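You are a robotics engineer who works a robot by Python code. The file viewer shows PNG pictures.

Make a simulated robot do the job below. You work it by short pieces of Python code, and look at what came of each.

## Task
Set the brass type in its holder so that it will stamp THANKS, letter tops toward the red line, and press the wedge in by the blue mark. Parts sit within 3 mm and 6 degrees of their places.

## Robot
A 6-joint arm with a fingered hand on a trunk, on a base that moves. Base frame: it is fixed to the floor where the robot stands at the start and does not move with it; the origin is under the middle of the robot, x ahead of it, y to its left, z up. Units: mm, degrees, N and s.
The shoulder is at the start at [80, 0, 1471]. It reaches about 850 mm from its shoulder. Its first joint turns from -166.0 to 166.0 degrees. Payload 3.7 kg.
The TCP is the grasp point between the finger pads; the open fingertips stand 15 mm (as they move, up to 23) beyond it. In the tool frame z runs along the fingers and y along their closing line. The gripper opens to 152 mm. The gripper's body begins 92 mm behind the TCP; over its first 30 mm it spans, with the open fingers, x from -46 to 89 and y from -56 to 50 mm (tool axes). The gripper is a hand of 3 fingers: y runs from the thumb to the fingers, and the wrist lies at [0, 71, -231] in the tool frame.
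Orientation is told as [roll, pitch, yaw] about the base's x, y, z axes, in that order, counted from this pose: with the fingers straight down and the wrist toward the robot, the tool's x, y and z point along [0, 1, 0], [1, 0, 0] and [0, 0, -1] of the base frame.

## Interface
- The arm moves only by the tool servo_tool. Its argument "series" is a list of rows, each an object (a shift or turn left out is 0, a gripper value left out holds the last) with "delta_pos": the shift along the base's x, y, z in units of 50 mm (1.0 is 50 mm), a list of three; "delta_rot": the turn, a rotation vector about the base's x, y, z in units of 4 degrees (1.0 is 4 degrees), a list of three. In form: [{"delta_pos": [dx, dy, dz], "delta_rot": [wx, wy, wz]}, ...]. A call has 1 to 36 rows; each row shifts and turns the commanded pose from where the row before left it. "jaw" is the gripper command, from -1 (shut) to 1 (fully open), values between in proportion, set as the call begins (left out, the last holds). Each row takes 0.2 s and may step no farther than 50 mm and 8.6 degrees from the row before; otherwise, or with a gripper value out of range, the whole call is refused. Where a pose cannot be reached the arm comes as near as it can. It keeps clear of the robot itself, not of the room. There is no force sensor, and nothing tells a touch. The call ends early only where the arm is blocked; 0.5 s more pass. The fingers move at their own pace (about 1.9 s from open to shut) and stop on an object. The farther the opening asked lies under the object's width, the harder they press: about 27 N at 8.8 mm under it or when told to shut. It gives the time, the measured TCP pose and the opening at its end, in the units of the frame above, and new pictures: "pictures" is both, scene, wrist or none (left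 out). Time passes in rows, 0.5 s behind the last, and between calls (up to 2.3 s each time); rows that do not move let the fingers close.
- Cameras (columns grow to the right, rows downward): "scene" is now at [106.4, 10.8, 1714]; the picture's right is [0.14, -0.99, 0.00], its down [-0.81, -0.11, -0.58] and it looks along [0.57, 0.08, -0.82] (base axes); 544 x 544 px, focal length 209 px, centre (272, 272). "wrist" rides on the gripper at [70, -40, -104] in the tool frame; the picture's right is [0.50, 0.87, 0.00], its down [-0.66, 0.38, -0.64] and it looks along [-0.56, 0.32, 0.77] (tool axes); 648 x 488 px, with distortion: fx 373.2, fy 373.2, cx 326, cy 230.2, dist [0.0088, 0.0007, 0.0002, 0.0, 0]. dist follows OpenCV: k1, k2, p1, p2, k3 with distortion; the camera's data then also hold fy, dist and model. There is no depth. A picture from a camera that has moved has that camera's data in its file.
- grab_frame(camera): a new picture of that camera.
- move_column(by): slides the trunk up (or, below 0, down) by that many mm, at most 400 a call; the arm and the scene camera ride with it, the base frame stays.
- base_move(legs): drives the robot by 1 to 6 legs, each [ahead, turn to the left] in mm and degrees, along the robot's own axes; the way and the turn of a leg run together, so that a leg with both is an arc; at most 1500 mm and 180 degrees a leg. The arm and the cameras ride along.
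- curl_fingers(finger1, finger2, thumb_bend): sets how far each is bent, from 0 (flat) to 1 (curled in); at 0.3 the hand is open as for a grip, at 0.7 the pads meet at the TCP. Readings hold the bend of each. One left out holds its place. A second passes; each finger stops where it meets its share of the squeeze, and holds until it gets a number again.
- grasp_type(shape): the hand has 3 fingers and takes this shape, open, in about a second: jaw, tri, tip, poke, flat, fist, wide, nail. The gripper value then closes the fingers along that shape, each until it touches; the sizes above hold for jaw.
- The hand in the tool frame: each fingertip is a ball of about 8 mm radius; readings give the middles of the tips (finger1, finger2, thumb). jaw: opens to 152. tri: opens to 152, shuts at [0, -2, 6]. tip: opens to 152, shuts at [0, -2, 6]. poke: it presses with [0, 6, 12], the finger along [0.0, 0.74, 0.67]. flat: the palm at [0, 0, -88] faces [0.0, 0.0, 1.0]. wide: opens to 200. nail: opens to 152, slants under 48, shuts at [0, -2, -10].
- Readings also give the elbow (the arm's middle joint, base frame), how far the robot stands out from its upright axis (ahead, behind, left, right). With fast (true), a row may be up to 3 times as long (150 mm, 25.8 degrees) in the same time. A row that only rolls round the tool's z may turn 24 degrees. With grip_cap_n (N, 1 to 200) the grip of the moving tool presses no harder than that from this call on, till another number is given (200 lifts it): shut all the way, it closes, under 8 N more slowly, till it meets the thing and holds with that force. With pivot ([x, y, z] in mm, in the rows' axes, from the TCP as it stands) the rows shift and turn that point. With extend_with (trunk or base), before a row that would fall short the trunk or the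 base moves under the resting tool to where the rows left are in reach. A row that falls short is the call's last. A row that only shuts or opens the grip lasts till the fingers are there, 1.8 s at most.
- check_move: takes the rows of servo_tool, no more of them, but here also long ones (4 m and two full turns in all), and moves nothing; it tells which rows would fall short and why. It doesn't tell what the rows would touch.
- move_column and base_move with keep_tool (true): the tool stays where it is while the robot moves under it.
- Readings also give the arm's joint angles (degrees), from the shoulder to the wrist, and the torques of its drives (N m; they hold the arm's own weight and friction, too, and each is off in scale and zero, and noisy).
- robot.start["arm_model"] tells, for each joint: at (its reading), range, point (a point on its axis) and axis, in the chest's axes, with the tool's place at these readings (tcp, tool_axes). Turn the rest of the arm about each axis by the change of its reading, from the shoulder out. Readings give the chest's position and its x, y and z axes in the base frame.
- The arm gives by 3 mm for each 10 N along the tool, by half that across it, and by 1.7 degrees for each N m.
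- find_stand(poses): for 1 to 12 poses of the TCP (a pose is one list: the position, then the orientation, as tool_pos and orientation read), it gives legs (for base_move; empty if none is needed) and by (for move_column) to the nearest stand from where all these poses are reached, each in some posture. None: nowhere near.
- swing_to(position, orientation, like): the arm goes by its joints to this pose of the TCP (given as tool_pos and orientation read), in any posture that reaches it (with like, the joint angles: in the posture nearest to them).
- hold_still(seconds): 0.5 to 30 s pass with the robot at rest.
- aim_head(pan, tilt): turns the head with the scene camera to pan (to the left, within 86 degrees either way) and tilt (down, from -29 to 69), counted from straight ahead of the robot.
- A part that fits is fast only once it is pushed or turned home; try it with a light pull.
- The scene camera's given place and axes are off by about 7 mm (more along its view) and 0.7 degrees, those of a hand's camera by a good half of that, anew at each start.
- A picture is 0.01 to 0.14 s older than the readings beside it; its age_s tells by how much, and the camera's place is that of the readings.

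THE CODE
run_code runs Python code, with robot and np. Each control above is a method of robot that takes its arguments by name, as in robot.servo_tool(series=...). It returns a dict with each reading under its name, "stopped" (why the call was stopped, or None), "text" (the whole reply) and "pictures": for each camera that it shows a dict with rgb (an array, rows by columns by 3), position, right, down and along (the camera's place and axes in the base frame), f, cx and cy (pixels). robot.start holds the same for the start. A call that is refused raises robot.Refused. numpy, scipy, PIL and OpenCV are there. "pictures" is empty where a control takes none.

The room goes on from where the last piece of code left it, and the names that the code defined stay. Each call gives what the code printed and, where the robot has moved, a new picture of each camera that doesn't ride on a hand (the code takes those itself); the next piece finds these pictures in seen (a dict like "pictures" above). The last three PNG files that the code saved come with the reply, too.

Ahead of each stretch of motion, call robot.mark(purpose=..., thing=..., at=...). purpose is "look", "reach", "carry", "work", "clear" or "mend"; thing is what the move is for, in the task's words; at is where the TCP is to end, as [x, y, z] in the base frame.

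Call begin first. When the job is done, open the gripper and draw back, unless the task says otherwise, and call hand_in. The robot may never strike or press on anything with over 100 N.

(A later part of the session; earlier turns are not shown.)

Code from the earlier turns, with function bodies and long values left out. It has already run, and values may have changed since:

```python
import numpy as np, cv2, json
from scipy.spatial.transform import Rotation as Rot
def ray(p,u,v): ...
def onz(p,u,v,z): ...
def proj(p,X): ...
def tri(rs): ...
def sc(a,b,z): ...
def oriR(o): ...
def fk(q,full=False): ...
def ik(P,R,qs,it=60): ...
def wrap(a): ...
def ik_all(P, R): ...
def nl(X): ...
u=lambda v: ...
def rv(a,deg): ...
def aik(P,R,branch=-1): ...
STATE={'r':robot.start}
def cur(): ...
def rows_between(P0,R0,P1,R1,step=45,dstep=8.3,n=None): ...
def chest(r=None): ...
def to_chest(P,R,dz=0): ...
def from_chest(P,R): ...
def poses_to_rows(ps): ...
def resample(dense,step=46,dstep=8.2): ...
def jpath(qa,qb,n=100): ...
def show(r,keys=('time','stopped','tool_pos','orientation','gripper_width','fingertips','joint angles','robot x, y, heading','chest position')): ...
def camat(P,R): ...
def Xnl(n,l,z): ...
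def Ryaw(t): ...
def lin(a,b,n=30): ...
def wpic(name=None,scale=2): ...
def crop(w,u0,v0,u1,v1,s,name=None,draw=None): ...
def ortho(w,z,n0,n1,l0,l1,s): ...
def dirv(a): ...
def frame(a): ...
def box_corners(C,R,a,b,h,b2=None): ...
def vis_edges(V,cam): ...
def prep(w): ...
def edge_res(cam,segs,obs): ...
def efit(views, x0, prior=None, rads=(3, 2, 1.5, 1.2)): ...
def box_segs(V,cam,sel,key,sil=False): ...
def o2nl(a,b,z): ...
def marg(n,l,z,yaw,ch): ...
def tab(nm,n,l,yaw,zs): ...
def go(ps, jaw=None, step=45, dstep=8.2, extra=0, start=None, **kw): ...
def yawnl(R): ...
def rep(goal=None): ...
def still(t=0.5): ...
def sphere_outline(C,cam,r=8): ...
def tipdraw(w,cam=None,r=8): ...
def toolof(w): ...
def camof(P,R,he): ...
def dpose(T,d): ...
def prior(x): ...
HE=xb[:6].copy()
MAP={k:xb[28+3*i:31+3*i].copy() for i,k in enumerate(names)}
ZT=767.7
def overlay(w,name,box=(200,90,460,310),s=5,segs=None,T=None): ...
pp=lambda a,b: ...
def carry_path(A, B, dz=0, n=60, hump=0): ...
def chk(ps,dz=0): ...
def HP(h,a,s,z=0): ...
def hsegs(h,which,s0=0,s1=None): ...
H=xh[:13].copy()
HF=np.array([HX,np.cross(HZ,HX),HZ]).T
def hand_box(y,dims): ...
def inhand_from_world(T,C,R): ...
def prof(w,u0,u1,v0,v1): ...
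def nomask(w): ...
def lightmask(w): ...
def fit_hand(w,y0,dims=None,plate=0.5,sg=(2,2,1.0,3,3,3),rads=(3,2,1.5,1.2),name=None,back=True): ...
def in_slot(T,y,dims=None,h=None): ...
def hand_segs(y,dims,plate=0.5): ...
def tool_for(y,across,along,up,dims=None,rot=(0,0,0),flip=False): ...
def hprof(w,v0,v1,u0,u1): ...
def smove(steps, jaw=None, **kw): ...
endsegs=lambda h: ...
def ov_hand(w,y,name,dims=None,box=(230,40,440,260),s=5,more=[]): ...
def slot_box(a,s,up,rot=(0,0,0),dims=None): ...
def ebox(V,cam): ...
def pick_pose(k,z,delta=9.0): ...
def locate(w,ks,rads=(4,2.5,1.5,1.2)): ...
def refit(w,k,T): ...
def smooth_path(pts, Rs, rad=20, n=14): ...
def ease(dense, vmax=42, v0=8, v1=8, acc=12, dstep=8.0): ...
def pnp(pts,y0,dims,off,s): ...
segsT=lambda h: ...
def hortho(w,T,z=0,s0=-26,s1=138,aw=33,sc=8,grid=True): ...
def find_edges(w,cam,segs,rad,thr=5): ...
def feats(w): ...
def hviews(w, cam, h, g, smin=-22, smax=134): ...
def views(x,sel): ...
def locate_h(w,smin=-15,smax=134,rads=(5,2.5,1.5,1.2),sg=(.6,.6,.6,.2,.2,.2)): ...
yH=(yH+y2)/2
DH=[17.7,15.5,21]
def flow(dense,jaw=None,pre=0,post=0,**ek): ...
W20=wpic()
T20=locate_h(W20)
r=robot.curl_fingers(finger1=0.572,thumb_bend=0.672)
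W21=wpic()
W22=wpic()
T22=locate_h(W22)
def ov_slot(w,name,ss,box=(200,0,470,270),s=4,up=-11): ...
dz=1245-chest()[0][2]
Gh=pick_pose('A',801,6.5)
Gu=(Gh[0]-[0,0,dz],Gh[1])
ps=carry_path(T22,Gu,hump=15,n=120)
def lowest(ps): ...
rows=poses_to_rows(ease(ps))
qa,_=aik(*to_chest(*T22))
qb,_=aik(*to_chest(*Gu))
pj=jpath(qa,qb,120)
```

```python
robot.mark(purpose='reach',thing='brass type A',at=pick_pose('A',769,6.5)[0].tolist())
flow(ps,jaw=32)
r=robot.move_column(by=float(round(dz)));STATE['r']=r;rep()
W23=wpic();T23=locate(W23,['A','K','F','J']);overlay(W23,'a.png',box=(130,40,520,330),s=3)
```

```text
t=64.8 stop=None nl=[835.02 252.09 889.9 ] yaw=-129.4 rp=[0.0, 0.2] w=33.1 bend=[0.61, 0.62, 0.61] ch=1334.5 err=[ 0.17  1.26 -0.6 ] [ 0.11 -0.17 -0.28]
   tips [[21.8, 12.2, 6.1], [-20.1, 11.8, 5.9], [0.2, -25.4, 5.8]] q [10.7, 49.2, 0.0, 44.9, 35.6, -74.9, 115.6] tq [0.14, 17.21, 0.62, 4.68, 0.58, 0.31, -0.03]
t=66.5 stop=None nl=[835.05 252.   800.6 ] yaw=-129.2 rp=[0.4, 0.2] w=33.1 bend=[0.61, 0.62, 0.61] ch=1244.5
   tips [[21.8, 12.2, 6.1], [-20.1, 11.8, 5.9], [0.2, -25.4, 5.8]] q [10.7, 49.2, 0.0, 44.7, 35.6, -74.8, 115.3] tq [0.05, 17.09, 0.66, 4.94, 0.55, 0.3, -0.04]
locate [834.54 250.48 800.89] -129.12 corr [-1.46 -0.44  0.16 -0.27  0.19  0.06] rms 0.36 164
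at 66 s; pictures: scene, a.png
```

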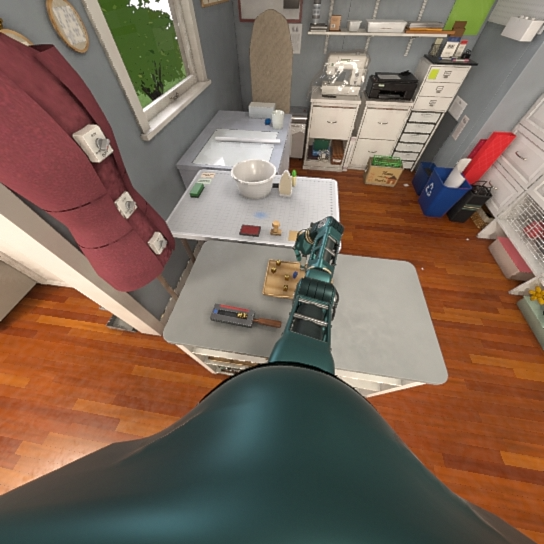

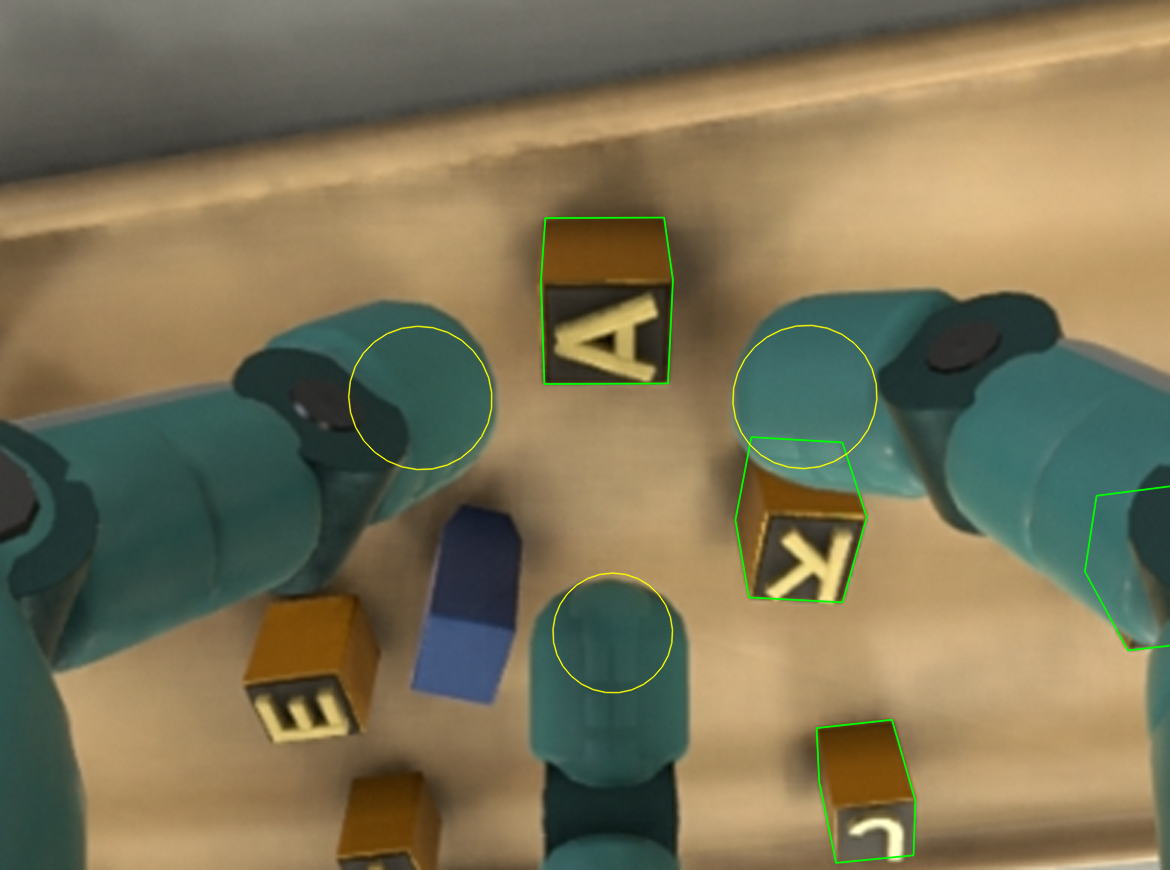

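```python
def descend(k,Tn,others,z=770.7,delta=8.7,name='a.png'):
    x=refit(CURW,k,Tn)
    if np.abs((x-MAP[k])[:2]).max()<1.2 and abs(x[2]-MAP[k][2])<2: MAP[k]=(x+MAP[k])/2
    G=pick_pose(k,z,delta);mid=(G[0]+[0,0,20],G[1])
    flow(lin(Tn,mid)+lin(mid,G)[1:],vmax=12,v0=7,v1=2,acc=3,post=1)
    w=wpic();T=locate(w,[k]+others);y=inhand_from_world(T,Xnl(*MAP[k][:2],ZT),frame(MAP[k][2]+180));print('type in hand frame',y)
    overlay(w,name,box=(220,80,450,280),s=4);return w,T,y
CURW=W23
W24,T24,y24=descend('A',T23,['K','E'])
if abs(y24[0])<1.6 and abs(y24[1]-8.7)<2 and -4.5<y24[2]<-0.5:
    r=robot.curl_fingers(finger1=0.69,thumb_bend=0.662);STATE['r']=r;rep()
    W25=wpic();W25['T']=T24;overlay(W25,'b.png',box=(220,80,450,280),s=4,segs=W24['segs'])
```

```text
refit A [841.27 249.77  81.01] [ 0.   -0.04  0.13] 0.28 72
t=67.7 stop=None nl=[832.75 251.94 769.1 ] yaw=-129.2 rp=[-0.6, 0.1] w=33.1 bend=[0.61, 0.62, 0.61] ch=1244.5 err=[ 0.07  0.79 -1.6 ] [ 0.56  0.23 -0.14]
   tips [[21.8, 12.2, 6.1], [-20.1, 11.8, 5.9], [0.2, -25.4, 5.8]] q [10.9, 50.9, 0.0, 34.5, 37.5, -68.5, 110.2] tq [0.24, 16.55, 0.64, 5.35, 0.55, 0.2, -0.03]
locate [832.15 250.5  769.74] -129.1 corr [-1.09 -0.89  0.15 -0.12  0.07  0.09] rms 0.41 232
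type in hand frame [-0.74  9.14 -1.97  0.48 -0.16  0.05]
t=69.0 stop=None nl=[832.37 251.49 771.3 ] yaw=-129.2 rp=[-0.5, 0.2] w=15.9 bend=[0.63, 0.62, 0.67] ch=1244.5
   tips [[18.2, 9.2, 8.3], [-20.1, 11.8, 5.9], [0.9, -15.1, 5.6]] q [10.8, 50.8, 0.0, 34.7, 37.4, -68.6, 110.2] tq [0.08, 16.15, 0.56, 4.92, 0.39, 0.0, 0.05]
at 69 s; pictures: scene, a.png, b.png
```

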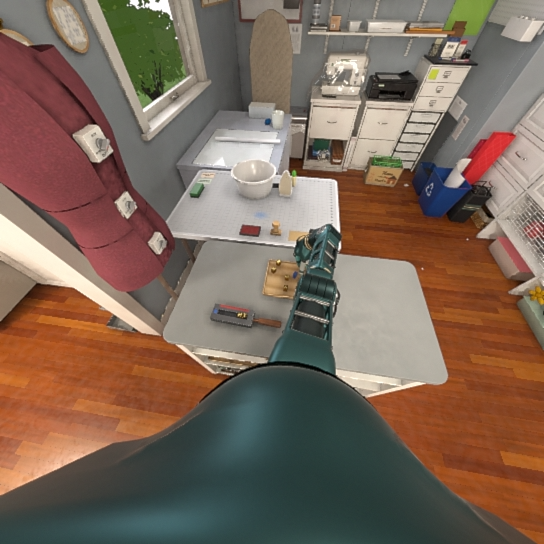

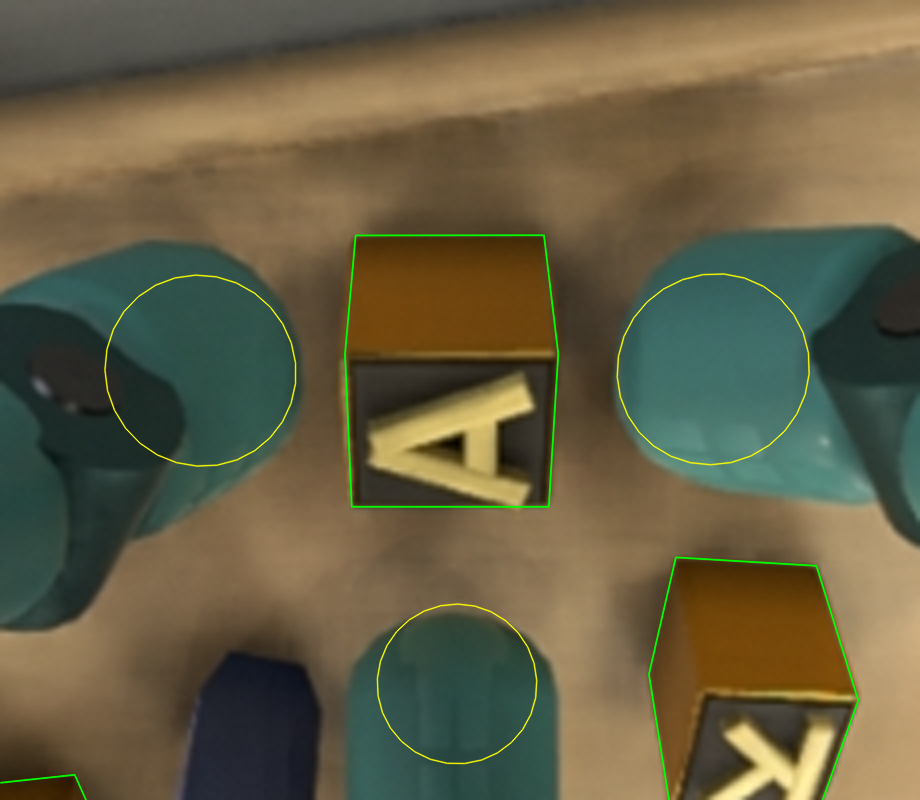

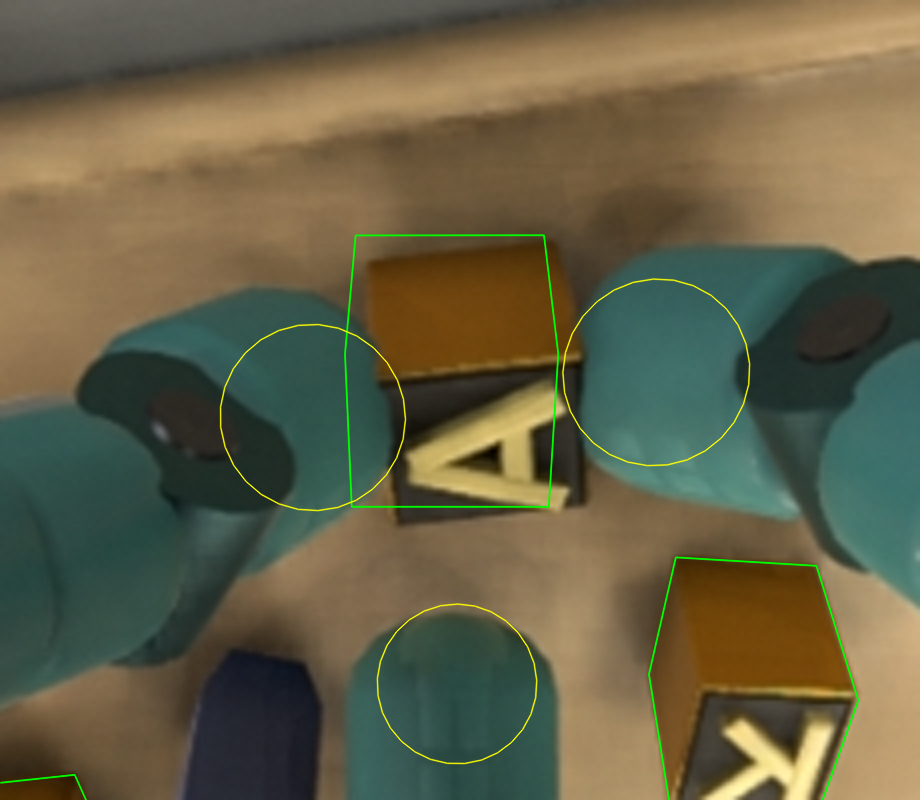

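```python
yA=fit_hand(W25,np.array([2,8.3,-2,0,2,6.]),dims=DH,sg=(2,1,.3,2,2,3))
Gh=tool_for(yA*[1,1,1,0,1,1],0,44.5,22,dims=DH,flip=True);print(nl(Gh[0]),yawnl(Gh[1]))
dz=90
ps=carry_path((T24[0]+[0,0,dz],T24[1]),Gh,dz,n=120,hump=22);m=chk(ps,dz);print(lowest(ps),len(ease(ps)))
if m>2:
    robot.mark(purpose='carry',thing='brass type A',at=tool_for(yA,0,39.5,-7,dims=DH,flip=True)[0].tolist())
    r=robot.move_column(by=dz);STATE['r']=r;rep()
    w=wpic();crop(w,280,110,400,240,7,'b.png')
    ps=carry_path(toolof(w),Gh,n=120,hump=22)
    flow(ps,post=1)
    W26=wpic();T26=locate_h(W26);crop(W26,280,110,400,240,7,'a.png')
```

```text
in hand top [ 2.03  7.66 -2.54] rot [-0.12  2.5   4.9 ] foot [  1.12   7.58 -23.52] rms 0.24 76
[582.52 491.16 814.84] 141.96452887252676
margin 17.7 max tilt 53.0 min z 814.8
790.9 37
t=70.7 stop=None nl=[833.6  251.92 859.1 ] yaw=-129.2 rp=[-0.5, 0.1] w=16.3 bend=[0.62, 0.62, 0.67] ch=1333.2
   tips [[19.3, 10.6, 10.5], [-20.1, 11.8, 5.9], [0.4, -13.9, 5.9]] q [10.8, 50.9, 0.0, 34.7, 37.4, -68.7, 110.3] tq [0.08, 17.16, 0.57, 5.47, 0.46, 0.06, 0.07]
t=78.5 stop=None nl=[581.57 490.25 816.2 ] yaw=141.9 rp=[1.3, -2.0] w=15.9 bend=[0.62, 0.62, 0.67] ch=1333.8 err=[-0.95 -0.91  1.36] [-0.07 -0.09 -0.07]
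   tips [[19.3, 10.6, 10.5], [-20.1, 11.8, 5.9], [0.4, -13.9, 5.9]] q [-39.7, 12.8, 0.0, 93.5, -37.7, -96.8, -109.9] tq [0.47, 8.96, 0.58, 5.37, -0.46, 0.11, 0.05]
locate [582.52 489.29 815.53] 141.89 corr [-0.41 -0.49 -0.05  0.3  -0.2   0.01] rms 0.18 188
at 79 s; pictures: scene, b.png, a.png
```

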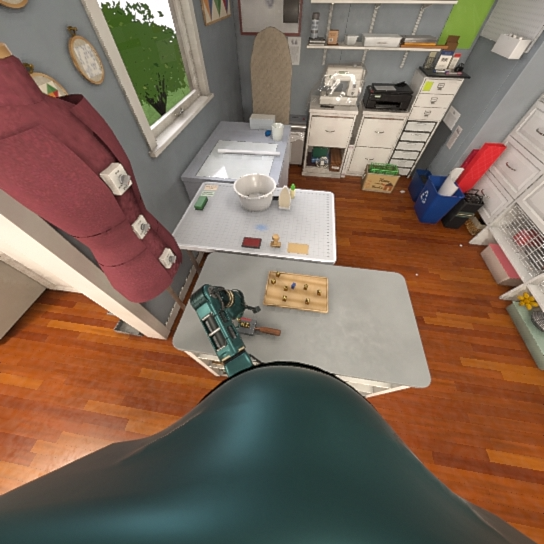

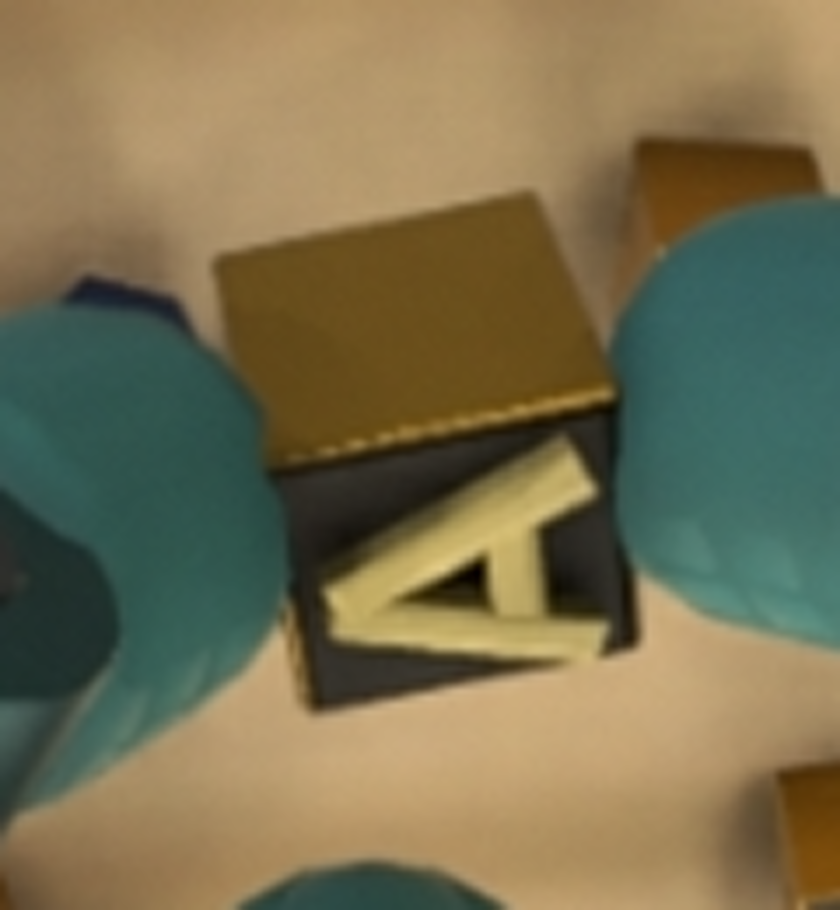

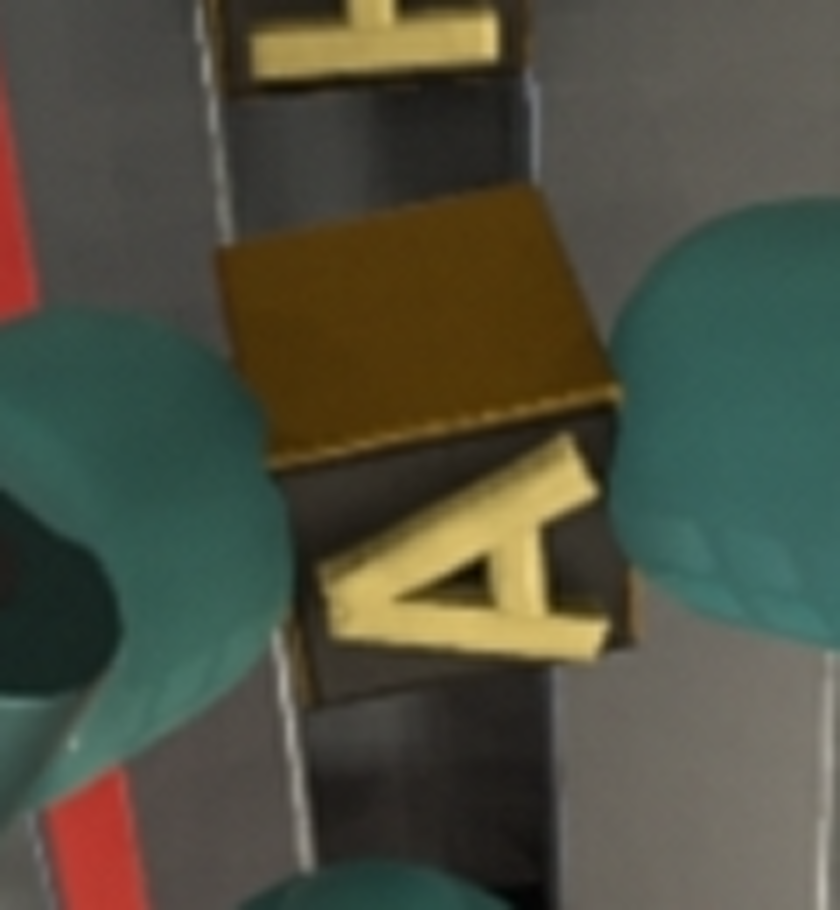

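```python
yp=pnp({5:(217,248),4:(536,181),1:(266,464),0:(622,388),3:(640,645),2:(303,708)},np.array([3,8,-3,0,8,10.]),DH,(280,110),7)
y2=fit_hand(W26,yp,dims=DH,sg=(1,1,1,1.5,1.5,1.5),rads=(1.5,1.2),name='b.png')
yA=(yp+y2)/2
def tips_in(y,w):
    Rb=Rot.from_rotvec(y[3:6],degrees=True).as_matrix();t=[Rb.T@(HF.T@np.array(t)-y[:3]) for t in w['tips']];print('tips in the type frame',t);return t
tips_in(yA,W26);print(in_slot(T26,yA,DH))
G=tool_for(yA,0,44.5,4,dims=DH,flip=True);ps=lin(T26,G)
if chk(ps)>2:
    flow(ps,vmax=7,v0=5,v1=2,acc=2,dstep=4,post=1)
    W27=wpic();T27=locate_h(W27);print(in_slot(T27,yA,DH))
    ov_hand(W27,yA,'a.png',dims=DH,box=(220,20,470,270),s=5,more=ebox(slot_box(0,25.3,-11),camof(*T27,HE)))
```

```text
pnp [ 3.85  6.31 -5.56  2.68  8.03  7.71] [-0.36 -0.24  0.08  0.43 -0.55 -0.3   0.25  0.51  0.05 -0.37  0.54 -0.04]
in hand top [ 3.82  6.61 -5.2 ] rot [2.82 8.06 9.1 ] foot [  0.81   7.4  -25.97] rms 0.43 73
tips in the type frame [array([16.12,  2.47, -3.11]), array([ -7.96, -28.92,   0.08]), array([-15.16,   3.03,  -2.79])]
(array([ 0.38, 43.18, 19.99]), array([-2.54, -5.65,  3.46]))
margin 18.4 max tilt 8.5 min z 799.4
t=79.6 stop=None nl=[583.54 489.45 798.5 ] yaw=138.6 rp=[2.8, -8.3] w=15.9 bend=[0.62, 0.62, 0.67] ch=1333.8 err=[-1.54  0.37 -0.92] [-0.17  0.52  0.38]
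   tips [[19.3, 10.6, 10.5], [-20.1, 11.8, 5.9], [0.4, -13.9, 5.9]] q [-36.0, 15.1, 0.0, 87.8, -31.7, -96.8, -108.9] tq [-0.32, 10.36, 0.59, 4.75, -0.39, 0.12, 0.05]
locate [583.65 489.08 799.79] 138.64 corr [-0.42 -0.19  0.44  0.14 -0.3   0.  ] rms 0.16 192
(array([-1.48, 44.35,  4.39]), array([-0.08,  0.21,  0.37]))
at 80 s; pictures: scene, b.png, a.png
```

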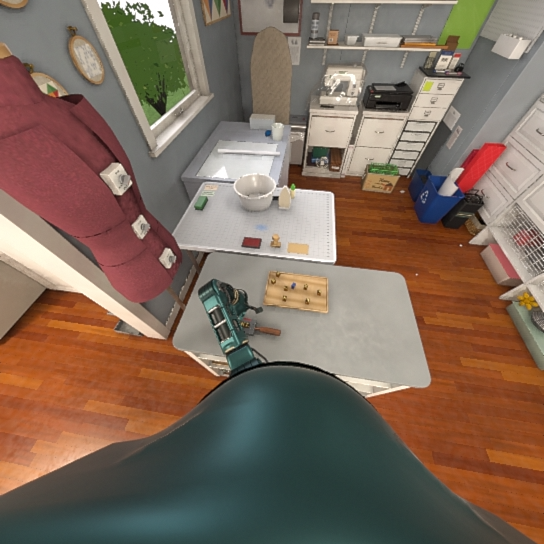

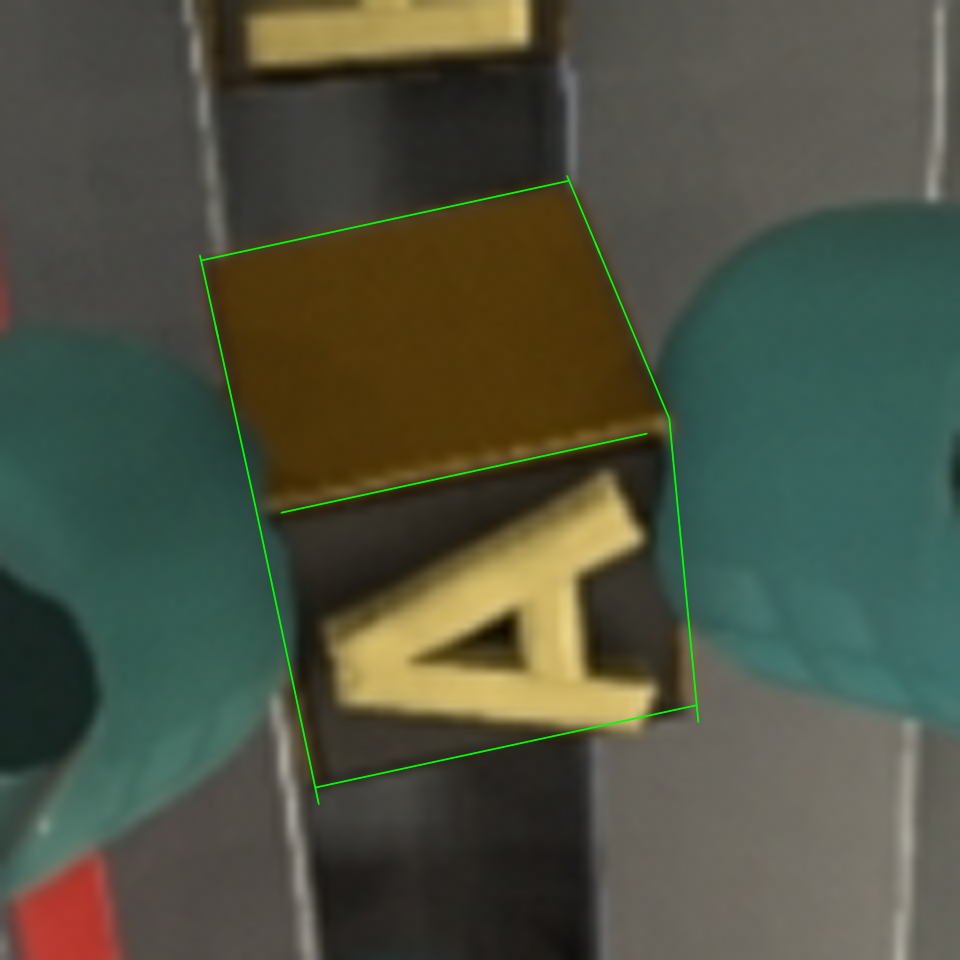

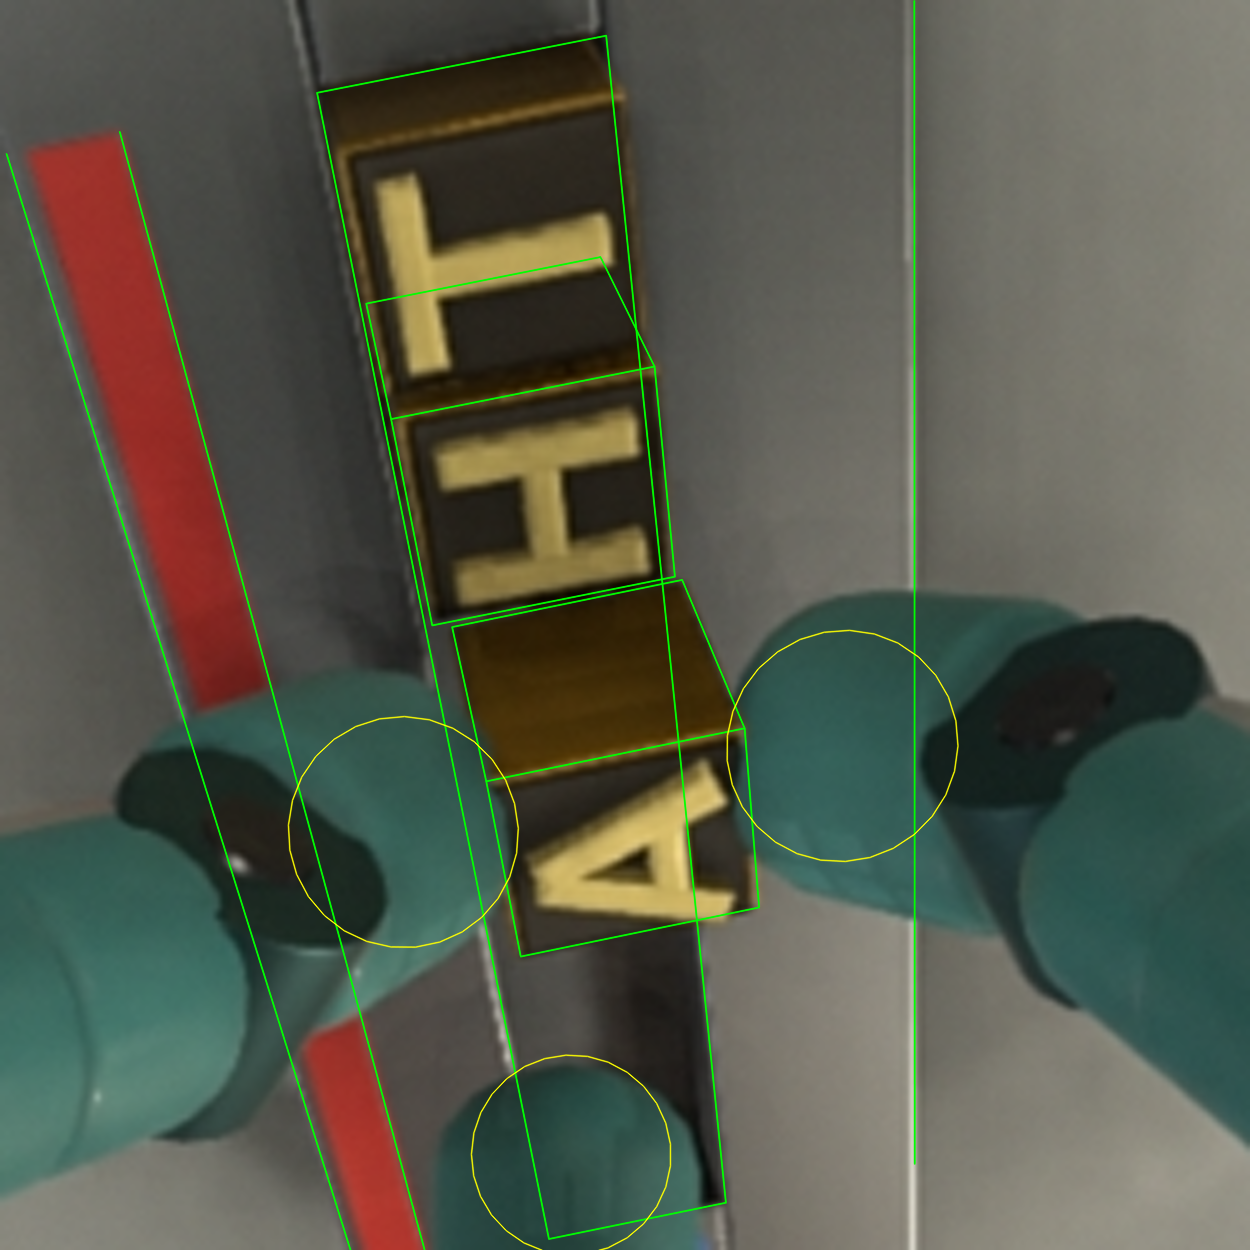

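```python
def look(y,dims=None,verbose=True):
    w=wpic();T=locate_h(w);f,ro=in_slot(T,y,dims or DH);print('   foot',f,'rot',ro);return w,T,f,ro
def enter(y,f,ro,depth,dims=None,tol=0.35):
    for i in range(3):
        if abs(f[0])<tol and f[2]<3 : break
        dzz=min(0,1.8-f[2]);smove([(-f[0]*.7,0,dzz*.5),(-f[0]*.3,0,dzz*.5),(0,0,0)])
        w,T,f,ro=look(y,dims)
    if abs(f[0])>=tol+.1: print('not aligned');return w,T,f,ro
    d=-depth-f[2];smove([(-f[0]*.5,0,d*.2),(0,0,d*.27),(0,0,d*.3),(0,0,d*.23)])
    return look(y,dims)
f,ro=in_slot(T27,yA,DH)
W28,T28,f,ro=enter(yA,f,ro,7.5)
ov_hand(W28,yA,'a.png',dims=DH,box=(220,20,470,270),s=5)
```

```text
t=80.3 stop=None nl=[585.39 491.78 796.7 ] yaw=138.8 rp=[2.9, -8.3] w=15.9 bend=[0.62, 0.62, 0.67] ch=1333.7
   tips [[19.3, 10.6, 10.5], [-20.1, 11.8, 5.9], [0.4, -13.9, 5.9]] q [-35.9, 15.5, 0.0, 86.7, -31.7, -96.1, -108.7] tq [0.26, 10.47, 0.53, 4.94, -0.43, 0.07, 0.03]
locate [586.23 489.82 797.28] 138.7 corr [-1.2  -1.02  0.52  0.18 -0.31 -0.06] rms 0.18 177
   foot [ 1.05 45.2   1.89] rot [-0.14  0.22  0.43]
t=81.0 stop=None nl=[586.04 489.25 796.9 ] yaw=138.6 rp=[2.8, -8.1] w=15.9 bend=[0.62, 0.62, 0.67] ch=1333.8
   tips [[19.3, 10.6, 10.5], [-20.1, 11.8, 5.9], [0.4, -13.9, 5.9]] q [-35.9, 15.3, 0.0, 86.9, -31.8, -96.1, -108.6] tq [0.04, 9.93, 0.65, 5.02, -0.45, 0.0, -0.01]
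locate [585.31 489.82 797.22] 138.73 corr [-0.68  0.36  0.8   0.34 -0.18  0.07] rms 0.17 181
   foot [ 0.11 45.2   1.83] rot [-0.02  0.27  0.46]
t=82.1 stop=None nl=[585.04 488.8  786.2 ] yaw=138.6 rp=[2.8, -8.2] w=15.9 bend=[0.62, 0.62, 0.67] ch=1333.7
   tips [[19.3, 10.6, 10.5], [-20.1, 11.8, 5.9], [0.4, -13.9, 5.9]] q [-35.8, 15.1, 0.0, 85.2, -31.6, -94.4, -107.7] tq [0.31, 10.44, 0.55, 5.04, -0.4, 0.05, 0.02]
locate [585.06 488.52 787.61] 138.7 corr [-0.15 -0.45  1.45  0.2  -0.21  0.02] rms 0.18 182
   foot [-0.06 43.83 -7.77] rot [-0.15  0.24  0.43]
at 82 s; pictures: scene, a.png
```

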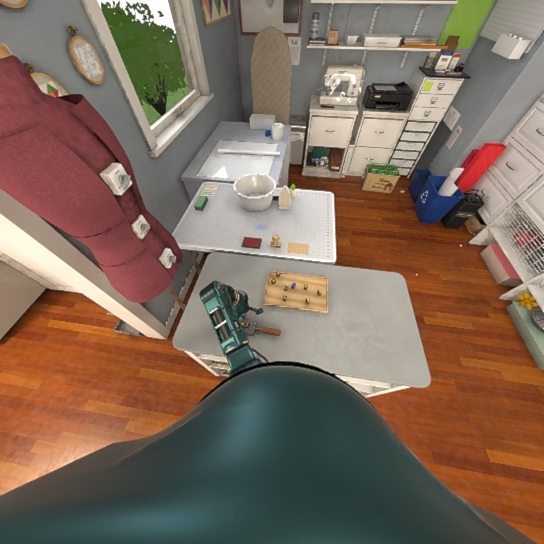

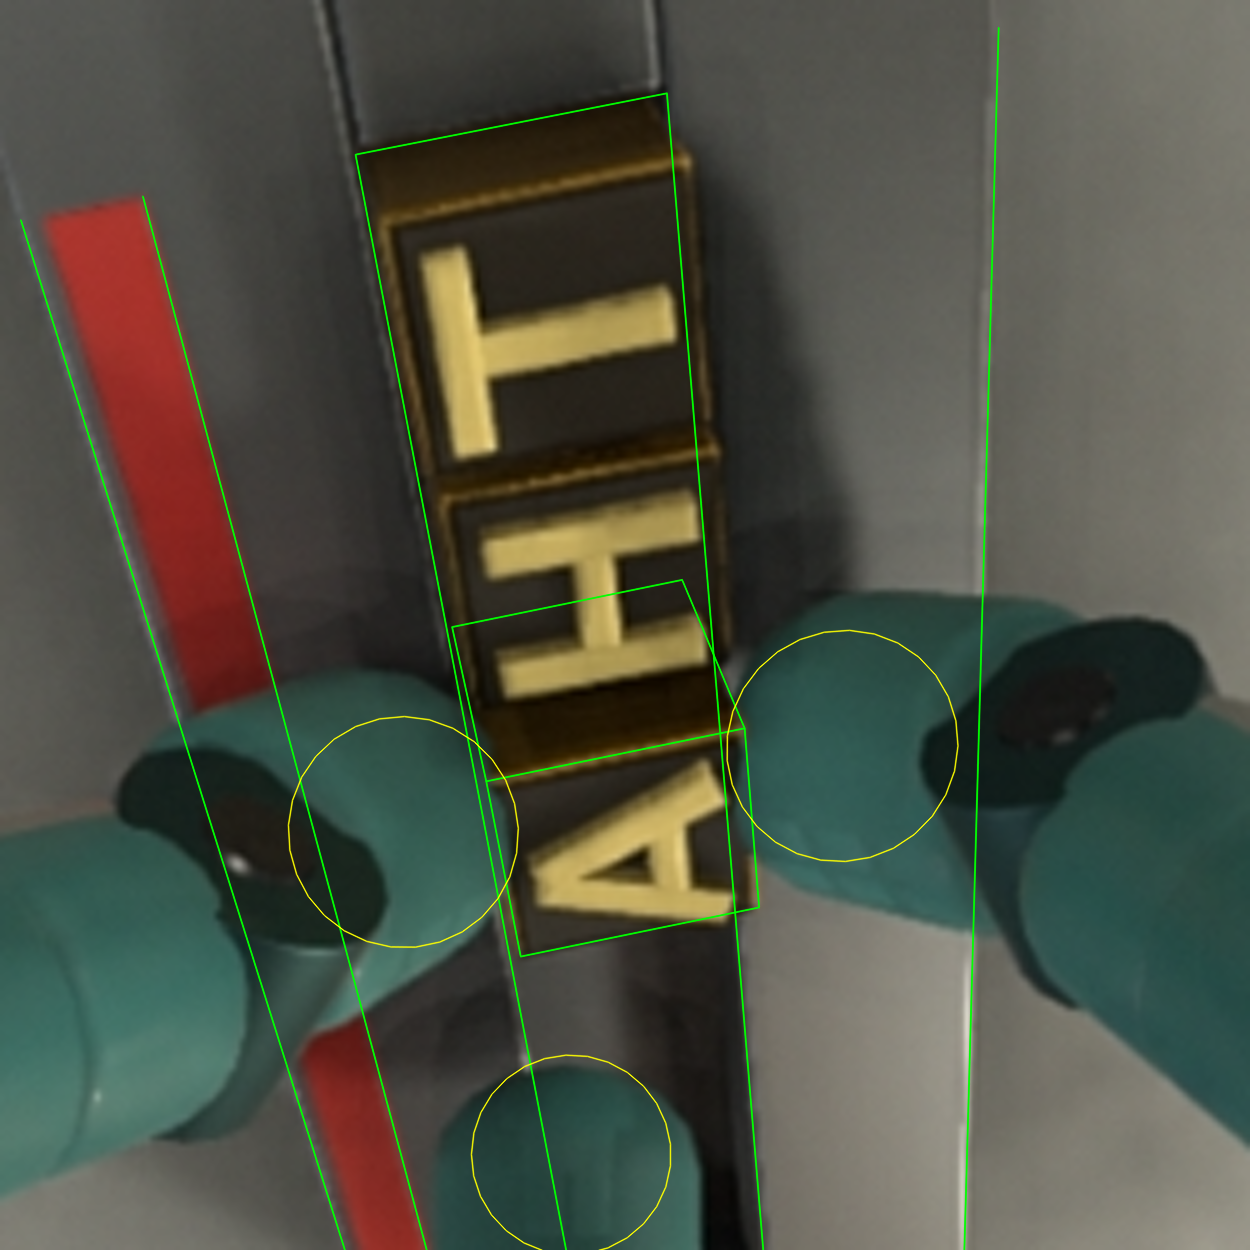

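```python
smove([(0,-2,0),(0,-1.6,0),(0,-0.9,0),(0,0,0)])
W29,T29,f,ro=look(yA);ov_hand(W29,yA,'b.png',dims=DH,box=(250,20,440,250),s=4)
def release(T,name,ss):
    robot.mark(purpose='clear',thing=name,at=(T[0]+[0,0,26]).tolist())
    b=STATE['r']['fingertips'];r1=np.hypot(*b[0][:2]);rt=np.hypot(*b[2][:2])
    r=robot.curl_fingers(finger1=float(0.7-(r1+6-8)/190),thumb_bend=float(0.7-(rt+6.5-8)/190));STATE['r']=r;rep()
    smove([(0,0.3,4),(0,0,9),(0,0,13)])
    w=wpic();T=locate_h(w);ov_slot(w,'a.png',ss,box=(200,0,470,290));return w,T
if f[1]<40.6: W30,T30=release(T29,'brass type A',[7.9,23.7,39.5])
```

```text
t=83.0 stop=None nl=[585.16 485.67 787.3 ] yaw=138.7 rp=[2.8, -8.2] w=15.8 bend=[0.62, 0.62, 0.67] ch=1333.8
   tips [[19.3, 10.6, 10.5], [-20.1, 11.8, 5.9], [0.4, -13.9, 5.9]] q [-35.3, 14.6, 0.0, 86.1, -31.5, -94.4, -108.3] tq [0.93, 8.81, 0.6, 4.72, -0.86, -0.19, -0.18]
locate [585.04 484.72 788.44] 138.75 corr [-0.76 -0.98  0.51  0.22 -0.18 -0.  ] rms 0.18 177
   foot [ 0.13 40.06 -6.95] rot [-0.07  0.24  0.48]
t=84.2 stop=None nl=[584.8  483.96 787.8 ] yaw=138.7 rp=[2.8, -8.2] w=29.6 bend=[0.59, 0.62, 0.62] ch=1333.0
   tips [[25.1, 15.0, 6.9], [-20.1, 11.8, 5.9], [0.1, -22.0, 6.5]] q [-35.2, 14.6, 0.0, 86.1, -31.6, -94.4, -108.4] tq [0.06, 9.84, 0.64, 4.91, -0.43, 0.0, -0.01]
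t=85.2 stop=None nl=[585.05 487.22 814.5 ] yaw=138.6 rp=[2.8, -8.1] w=29.6 bend=[0.59, 0.62, 0.63] ch=1332.9
   tips [[25.0, 13.8, 6.9], [-20.1, 11.8, 5.9], [0.1, -22.0, 6.5]] q [-35.5, 15.2, 0.0, 90.8, -32.0, -99.1, -111.0] tq [-0.13, 10.23, 0.59, 4.55, -0.42, -0.01, -0.03]
locate [585.23 485.83 814.16] 138.63 corr [-0.82 -0.82  0.1   0.24 -0.24 -0.01] rms 0.18 192
at 85 s; pictures: scene, b.png, a.png
```

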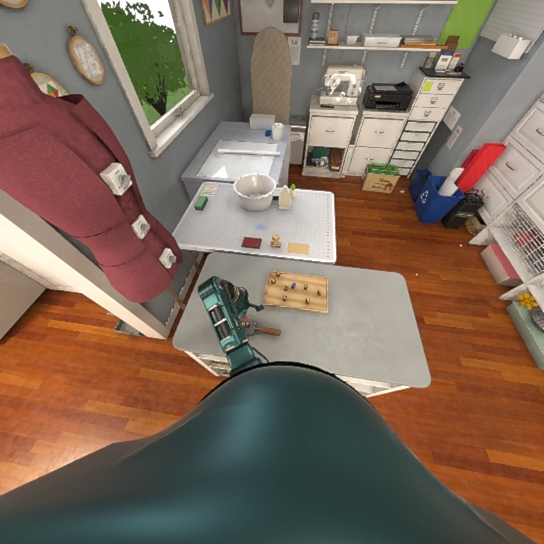

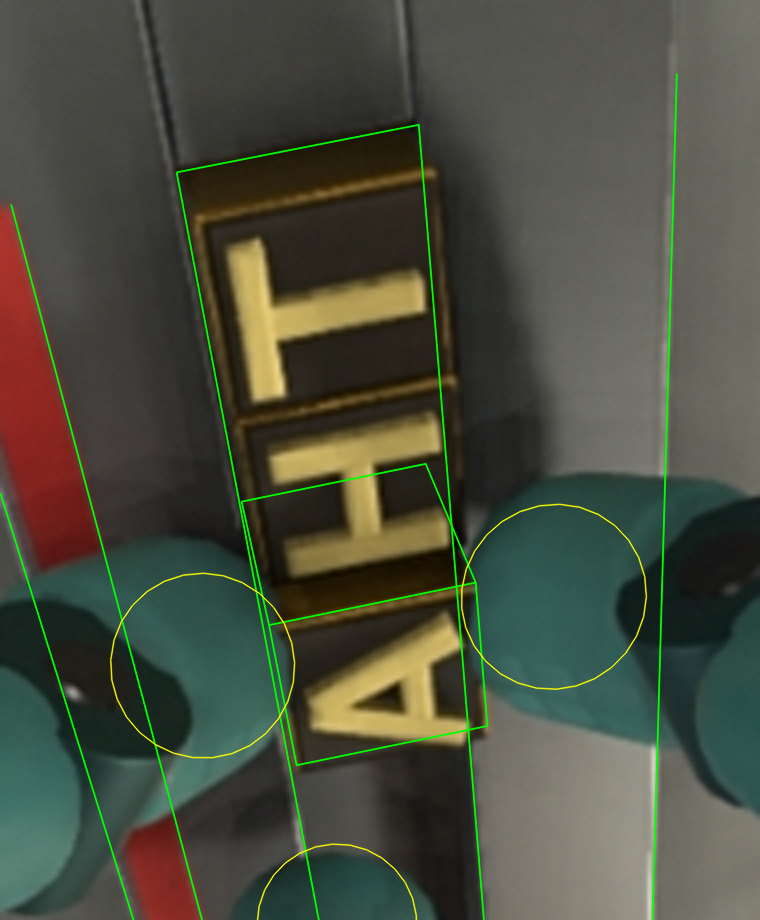

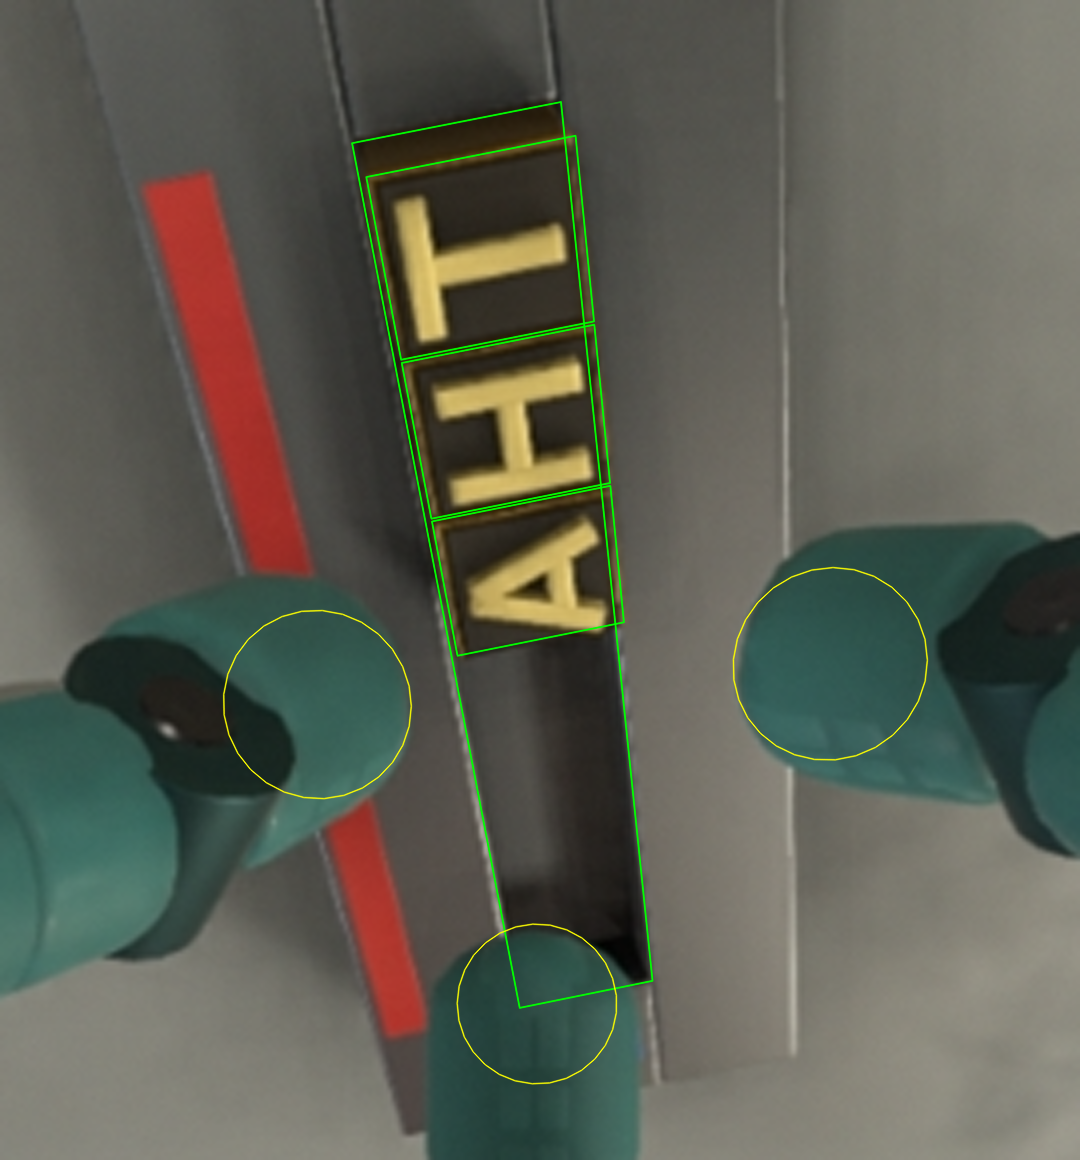

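```python
DH=[17.7,15.8,21];DIM=[17.8,15.8,21]
dz=1262-chest()[0][2]
Gh=pick_pose('N',801,8.7);Gu=(Gh[0]-[0,0,dz],Gh[1])
print(aik(*to_chest(*pick_pose('N',769,8.7),dz)))
ps=lin(T30,Gu,60)
if chk(ps)>2:
    robot.mark(purpose='reach',thing='brass type N',at=pick_pose('N',770,8.7)[0].tolist())
    flow(ps,jaw=32,v0=12,v1=12)
    r=robot.move_column(by=float(round(dz)));STATE['r']=r;rep()
    W31=wpic();T31=locate(W31,['N','S','E']);overlay(W31,'a.png',box=(130,0,520,330),s=3)
```

```text
(None, -99)
margin 16.0 max tilt 8.5 min z 814.2
t=87.3 stop=None nl=[811.6 379.4 868.5] yaw=109.5 rp=[0.4, 0.1] w=31.3 bend=[0.61, 0.62, 0.62] ch=1332.9 err=[-1.06 -1.38 -3.4 ] [-0.1   0.4  -0.27]
   tips [[20.9, 12.5, 6.4], [-20.1, 11.8, 5.9], [-0.1, -23.8, 5.9]] q [-15.5, 56.7, 0.0, 24.2, -40.7, -81.1, -87.1] tq [-0.34, 17.09, 0.56, 4.93, -0.67, -0.07, 0.04]
t=88.7 stop=None nl=[810.77 379.33 798.1 ] yaw=109.6 rp=[0.4, 0.2] w=31.3 bend=[0.61, 0.62, 0.62] ch=1263.4
   tips [[20.9, 12.5, 6.4], [-20.1, 11.8, 5.9], [-0.1, -23.8, 5.9]] q [-15.5, 57.1, 0.0, 23.0, -40.9, -80.5, -86.5] tq [0.15, 17.4, 0.62, 4.39, -0.63, -0.03, 0.05]
locate [811.91 379.35 800.1 ] 109.8 corr [ 0.29  0.15  1.5  -0.63  0.55  0.22] rms 0.41 76
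at 89 s; pictures: scene, a.png
```

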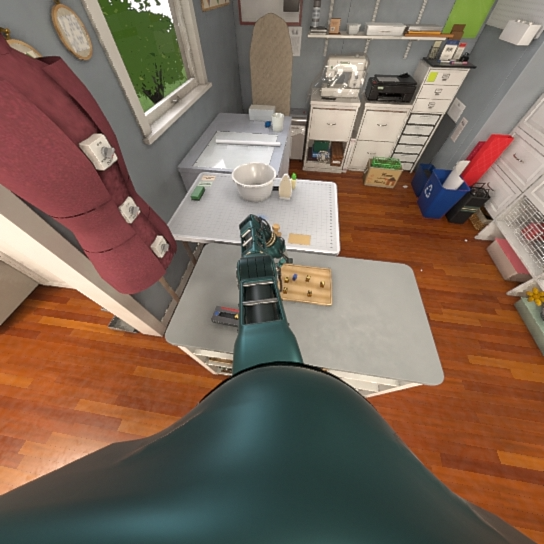

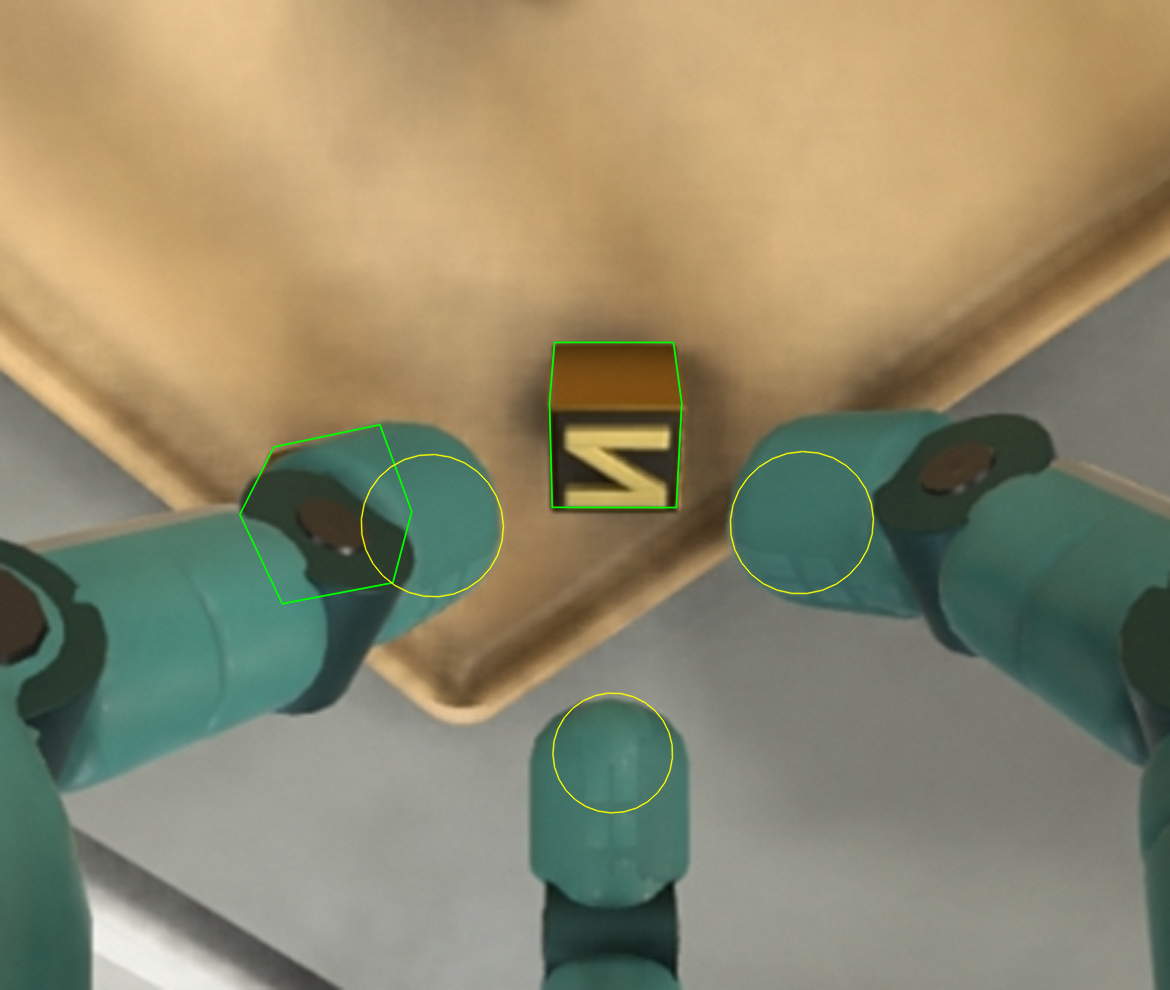

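```python
T31=locate(W31,['N'])
y=inhand_from_world(T31,Xnl(*MAP['N'][:2],ZT),frame(MAP['N'][2]+180));print(y)
r=robot.move_column(by=-29);STATE['r']=r;rep()
W32=wpic();T32=locate(W32,['N','S']);y32=inhand_from_world(T32,Xnl(*MAP['N'][:2],ZT),frame(MAP['N'][2]+180));print(y32)
overlay(W32,'a.png',box=(180,80,450,280),s=4)
```

```text
locate [811.91 379.34 800.19] 109.78 corr [ 0.28  0.14  1.6  -0.64  0.61  0.2 ] rms 0.42 72
[  0.51   6.38 -32.64  -1.29  -0.25  -0.  ]
t=89.7 stop=None nl=[810.96 380.03 769.9 ] yaw=109.6 rp=[0.3, 0.3] w=31.3 bend=[0.61, 0.62, 0.62] ch=1235.8
   tips [[20.9, 12.5, 6.4], [-20.1, 11.8, 5.9], [-0.1, -23.8, 5.9]] q [-15.6, 57.0, 0.0, 23.2, -40.9, -80.5, -86.5] tq [0.1, 16.83, 0.58, 4.34, -0.61, -0.04, 0.05]
locate [811.39 378.63 770.94] 109.18 corr [-0.2  -1.    1.2  -0.05  1.02 -0.44] rms 0.38 107
[ 0.33  6.17 -3.38 -1.3   0.45  0.6 ]
at 90 s; pictures: scene, a.png
```

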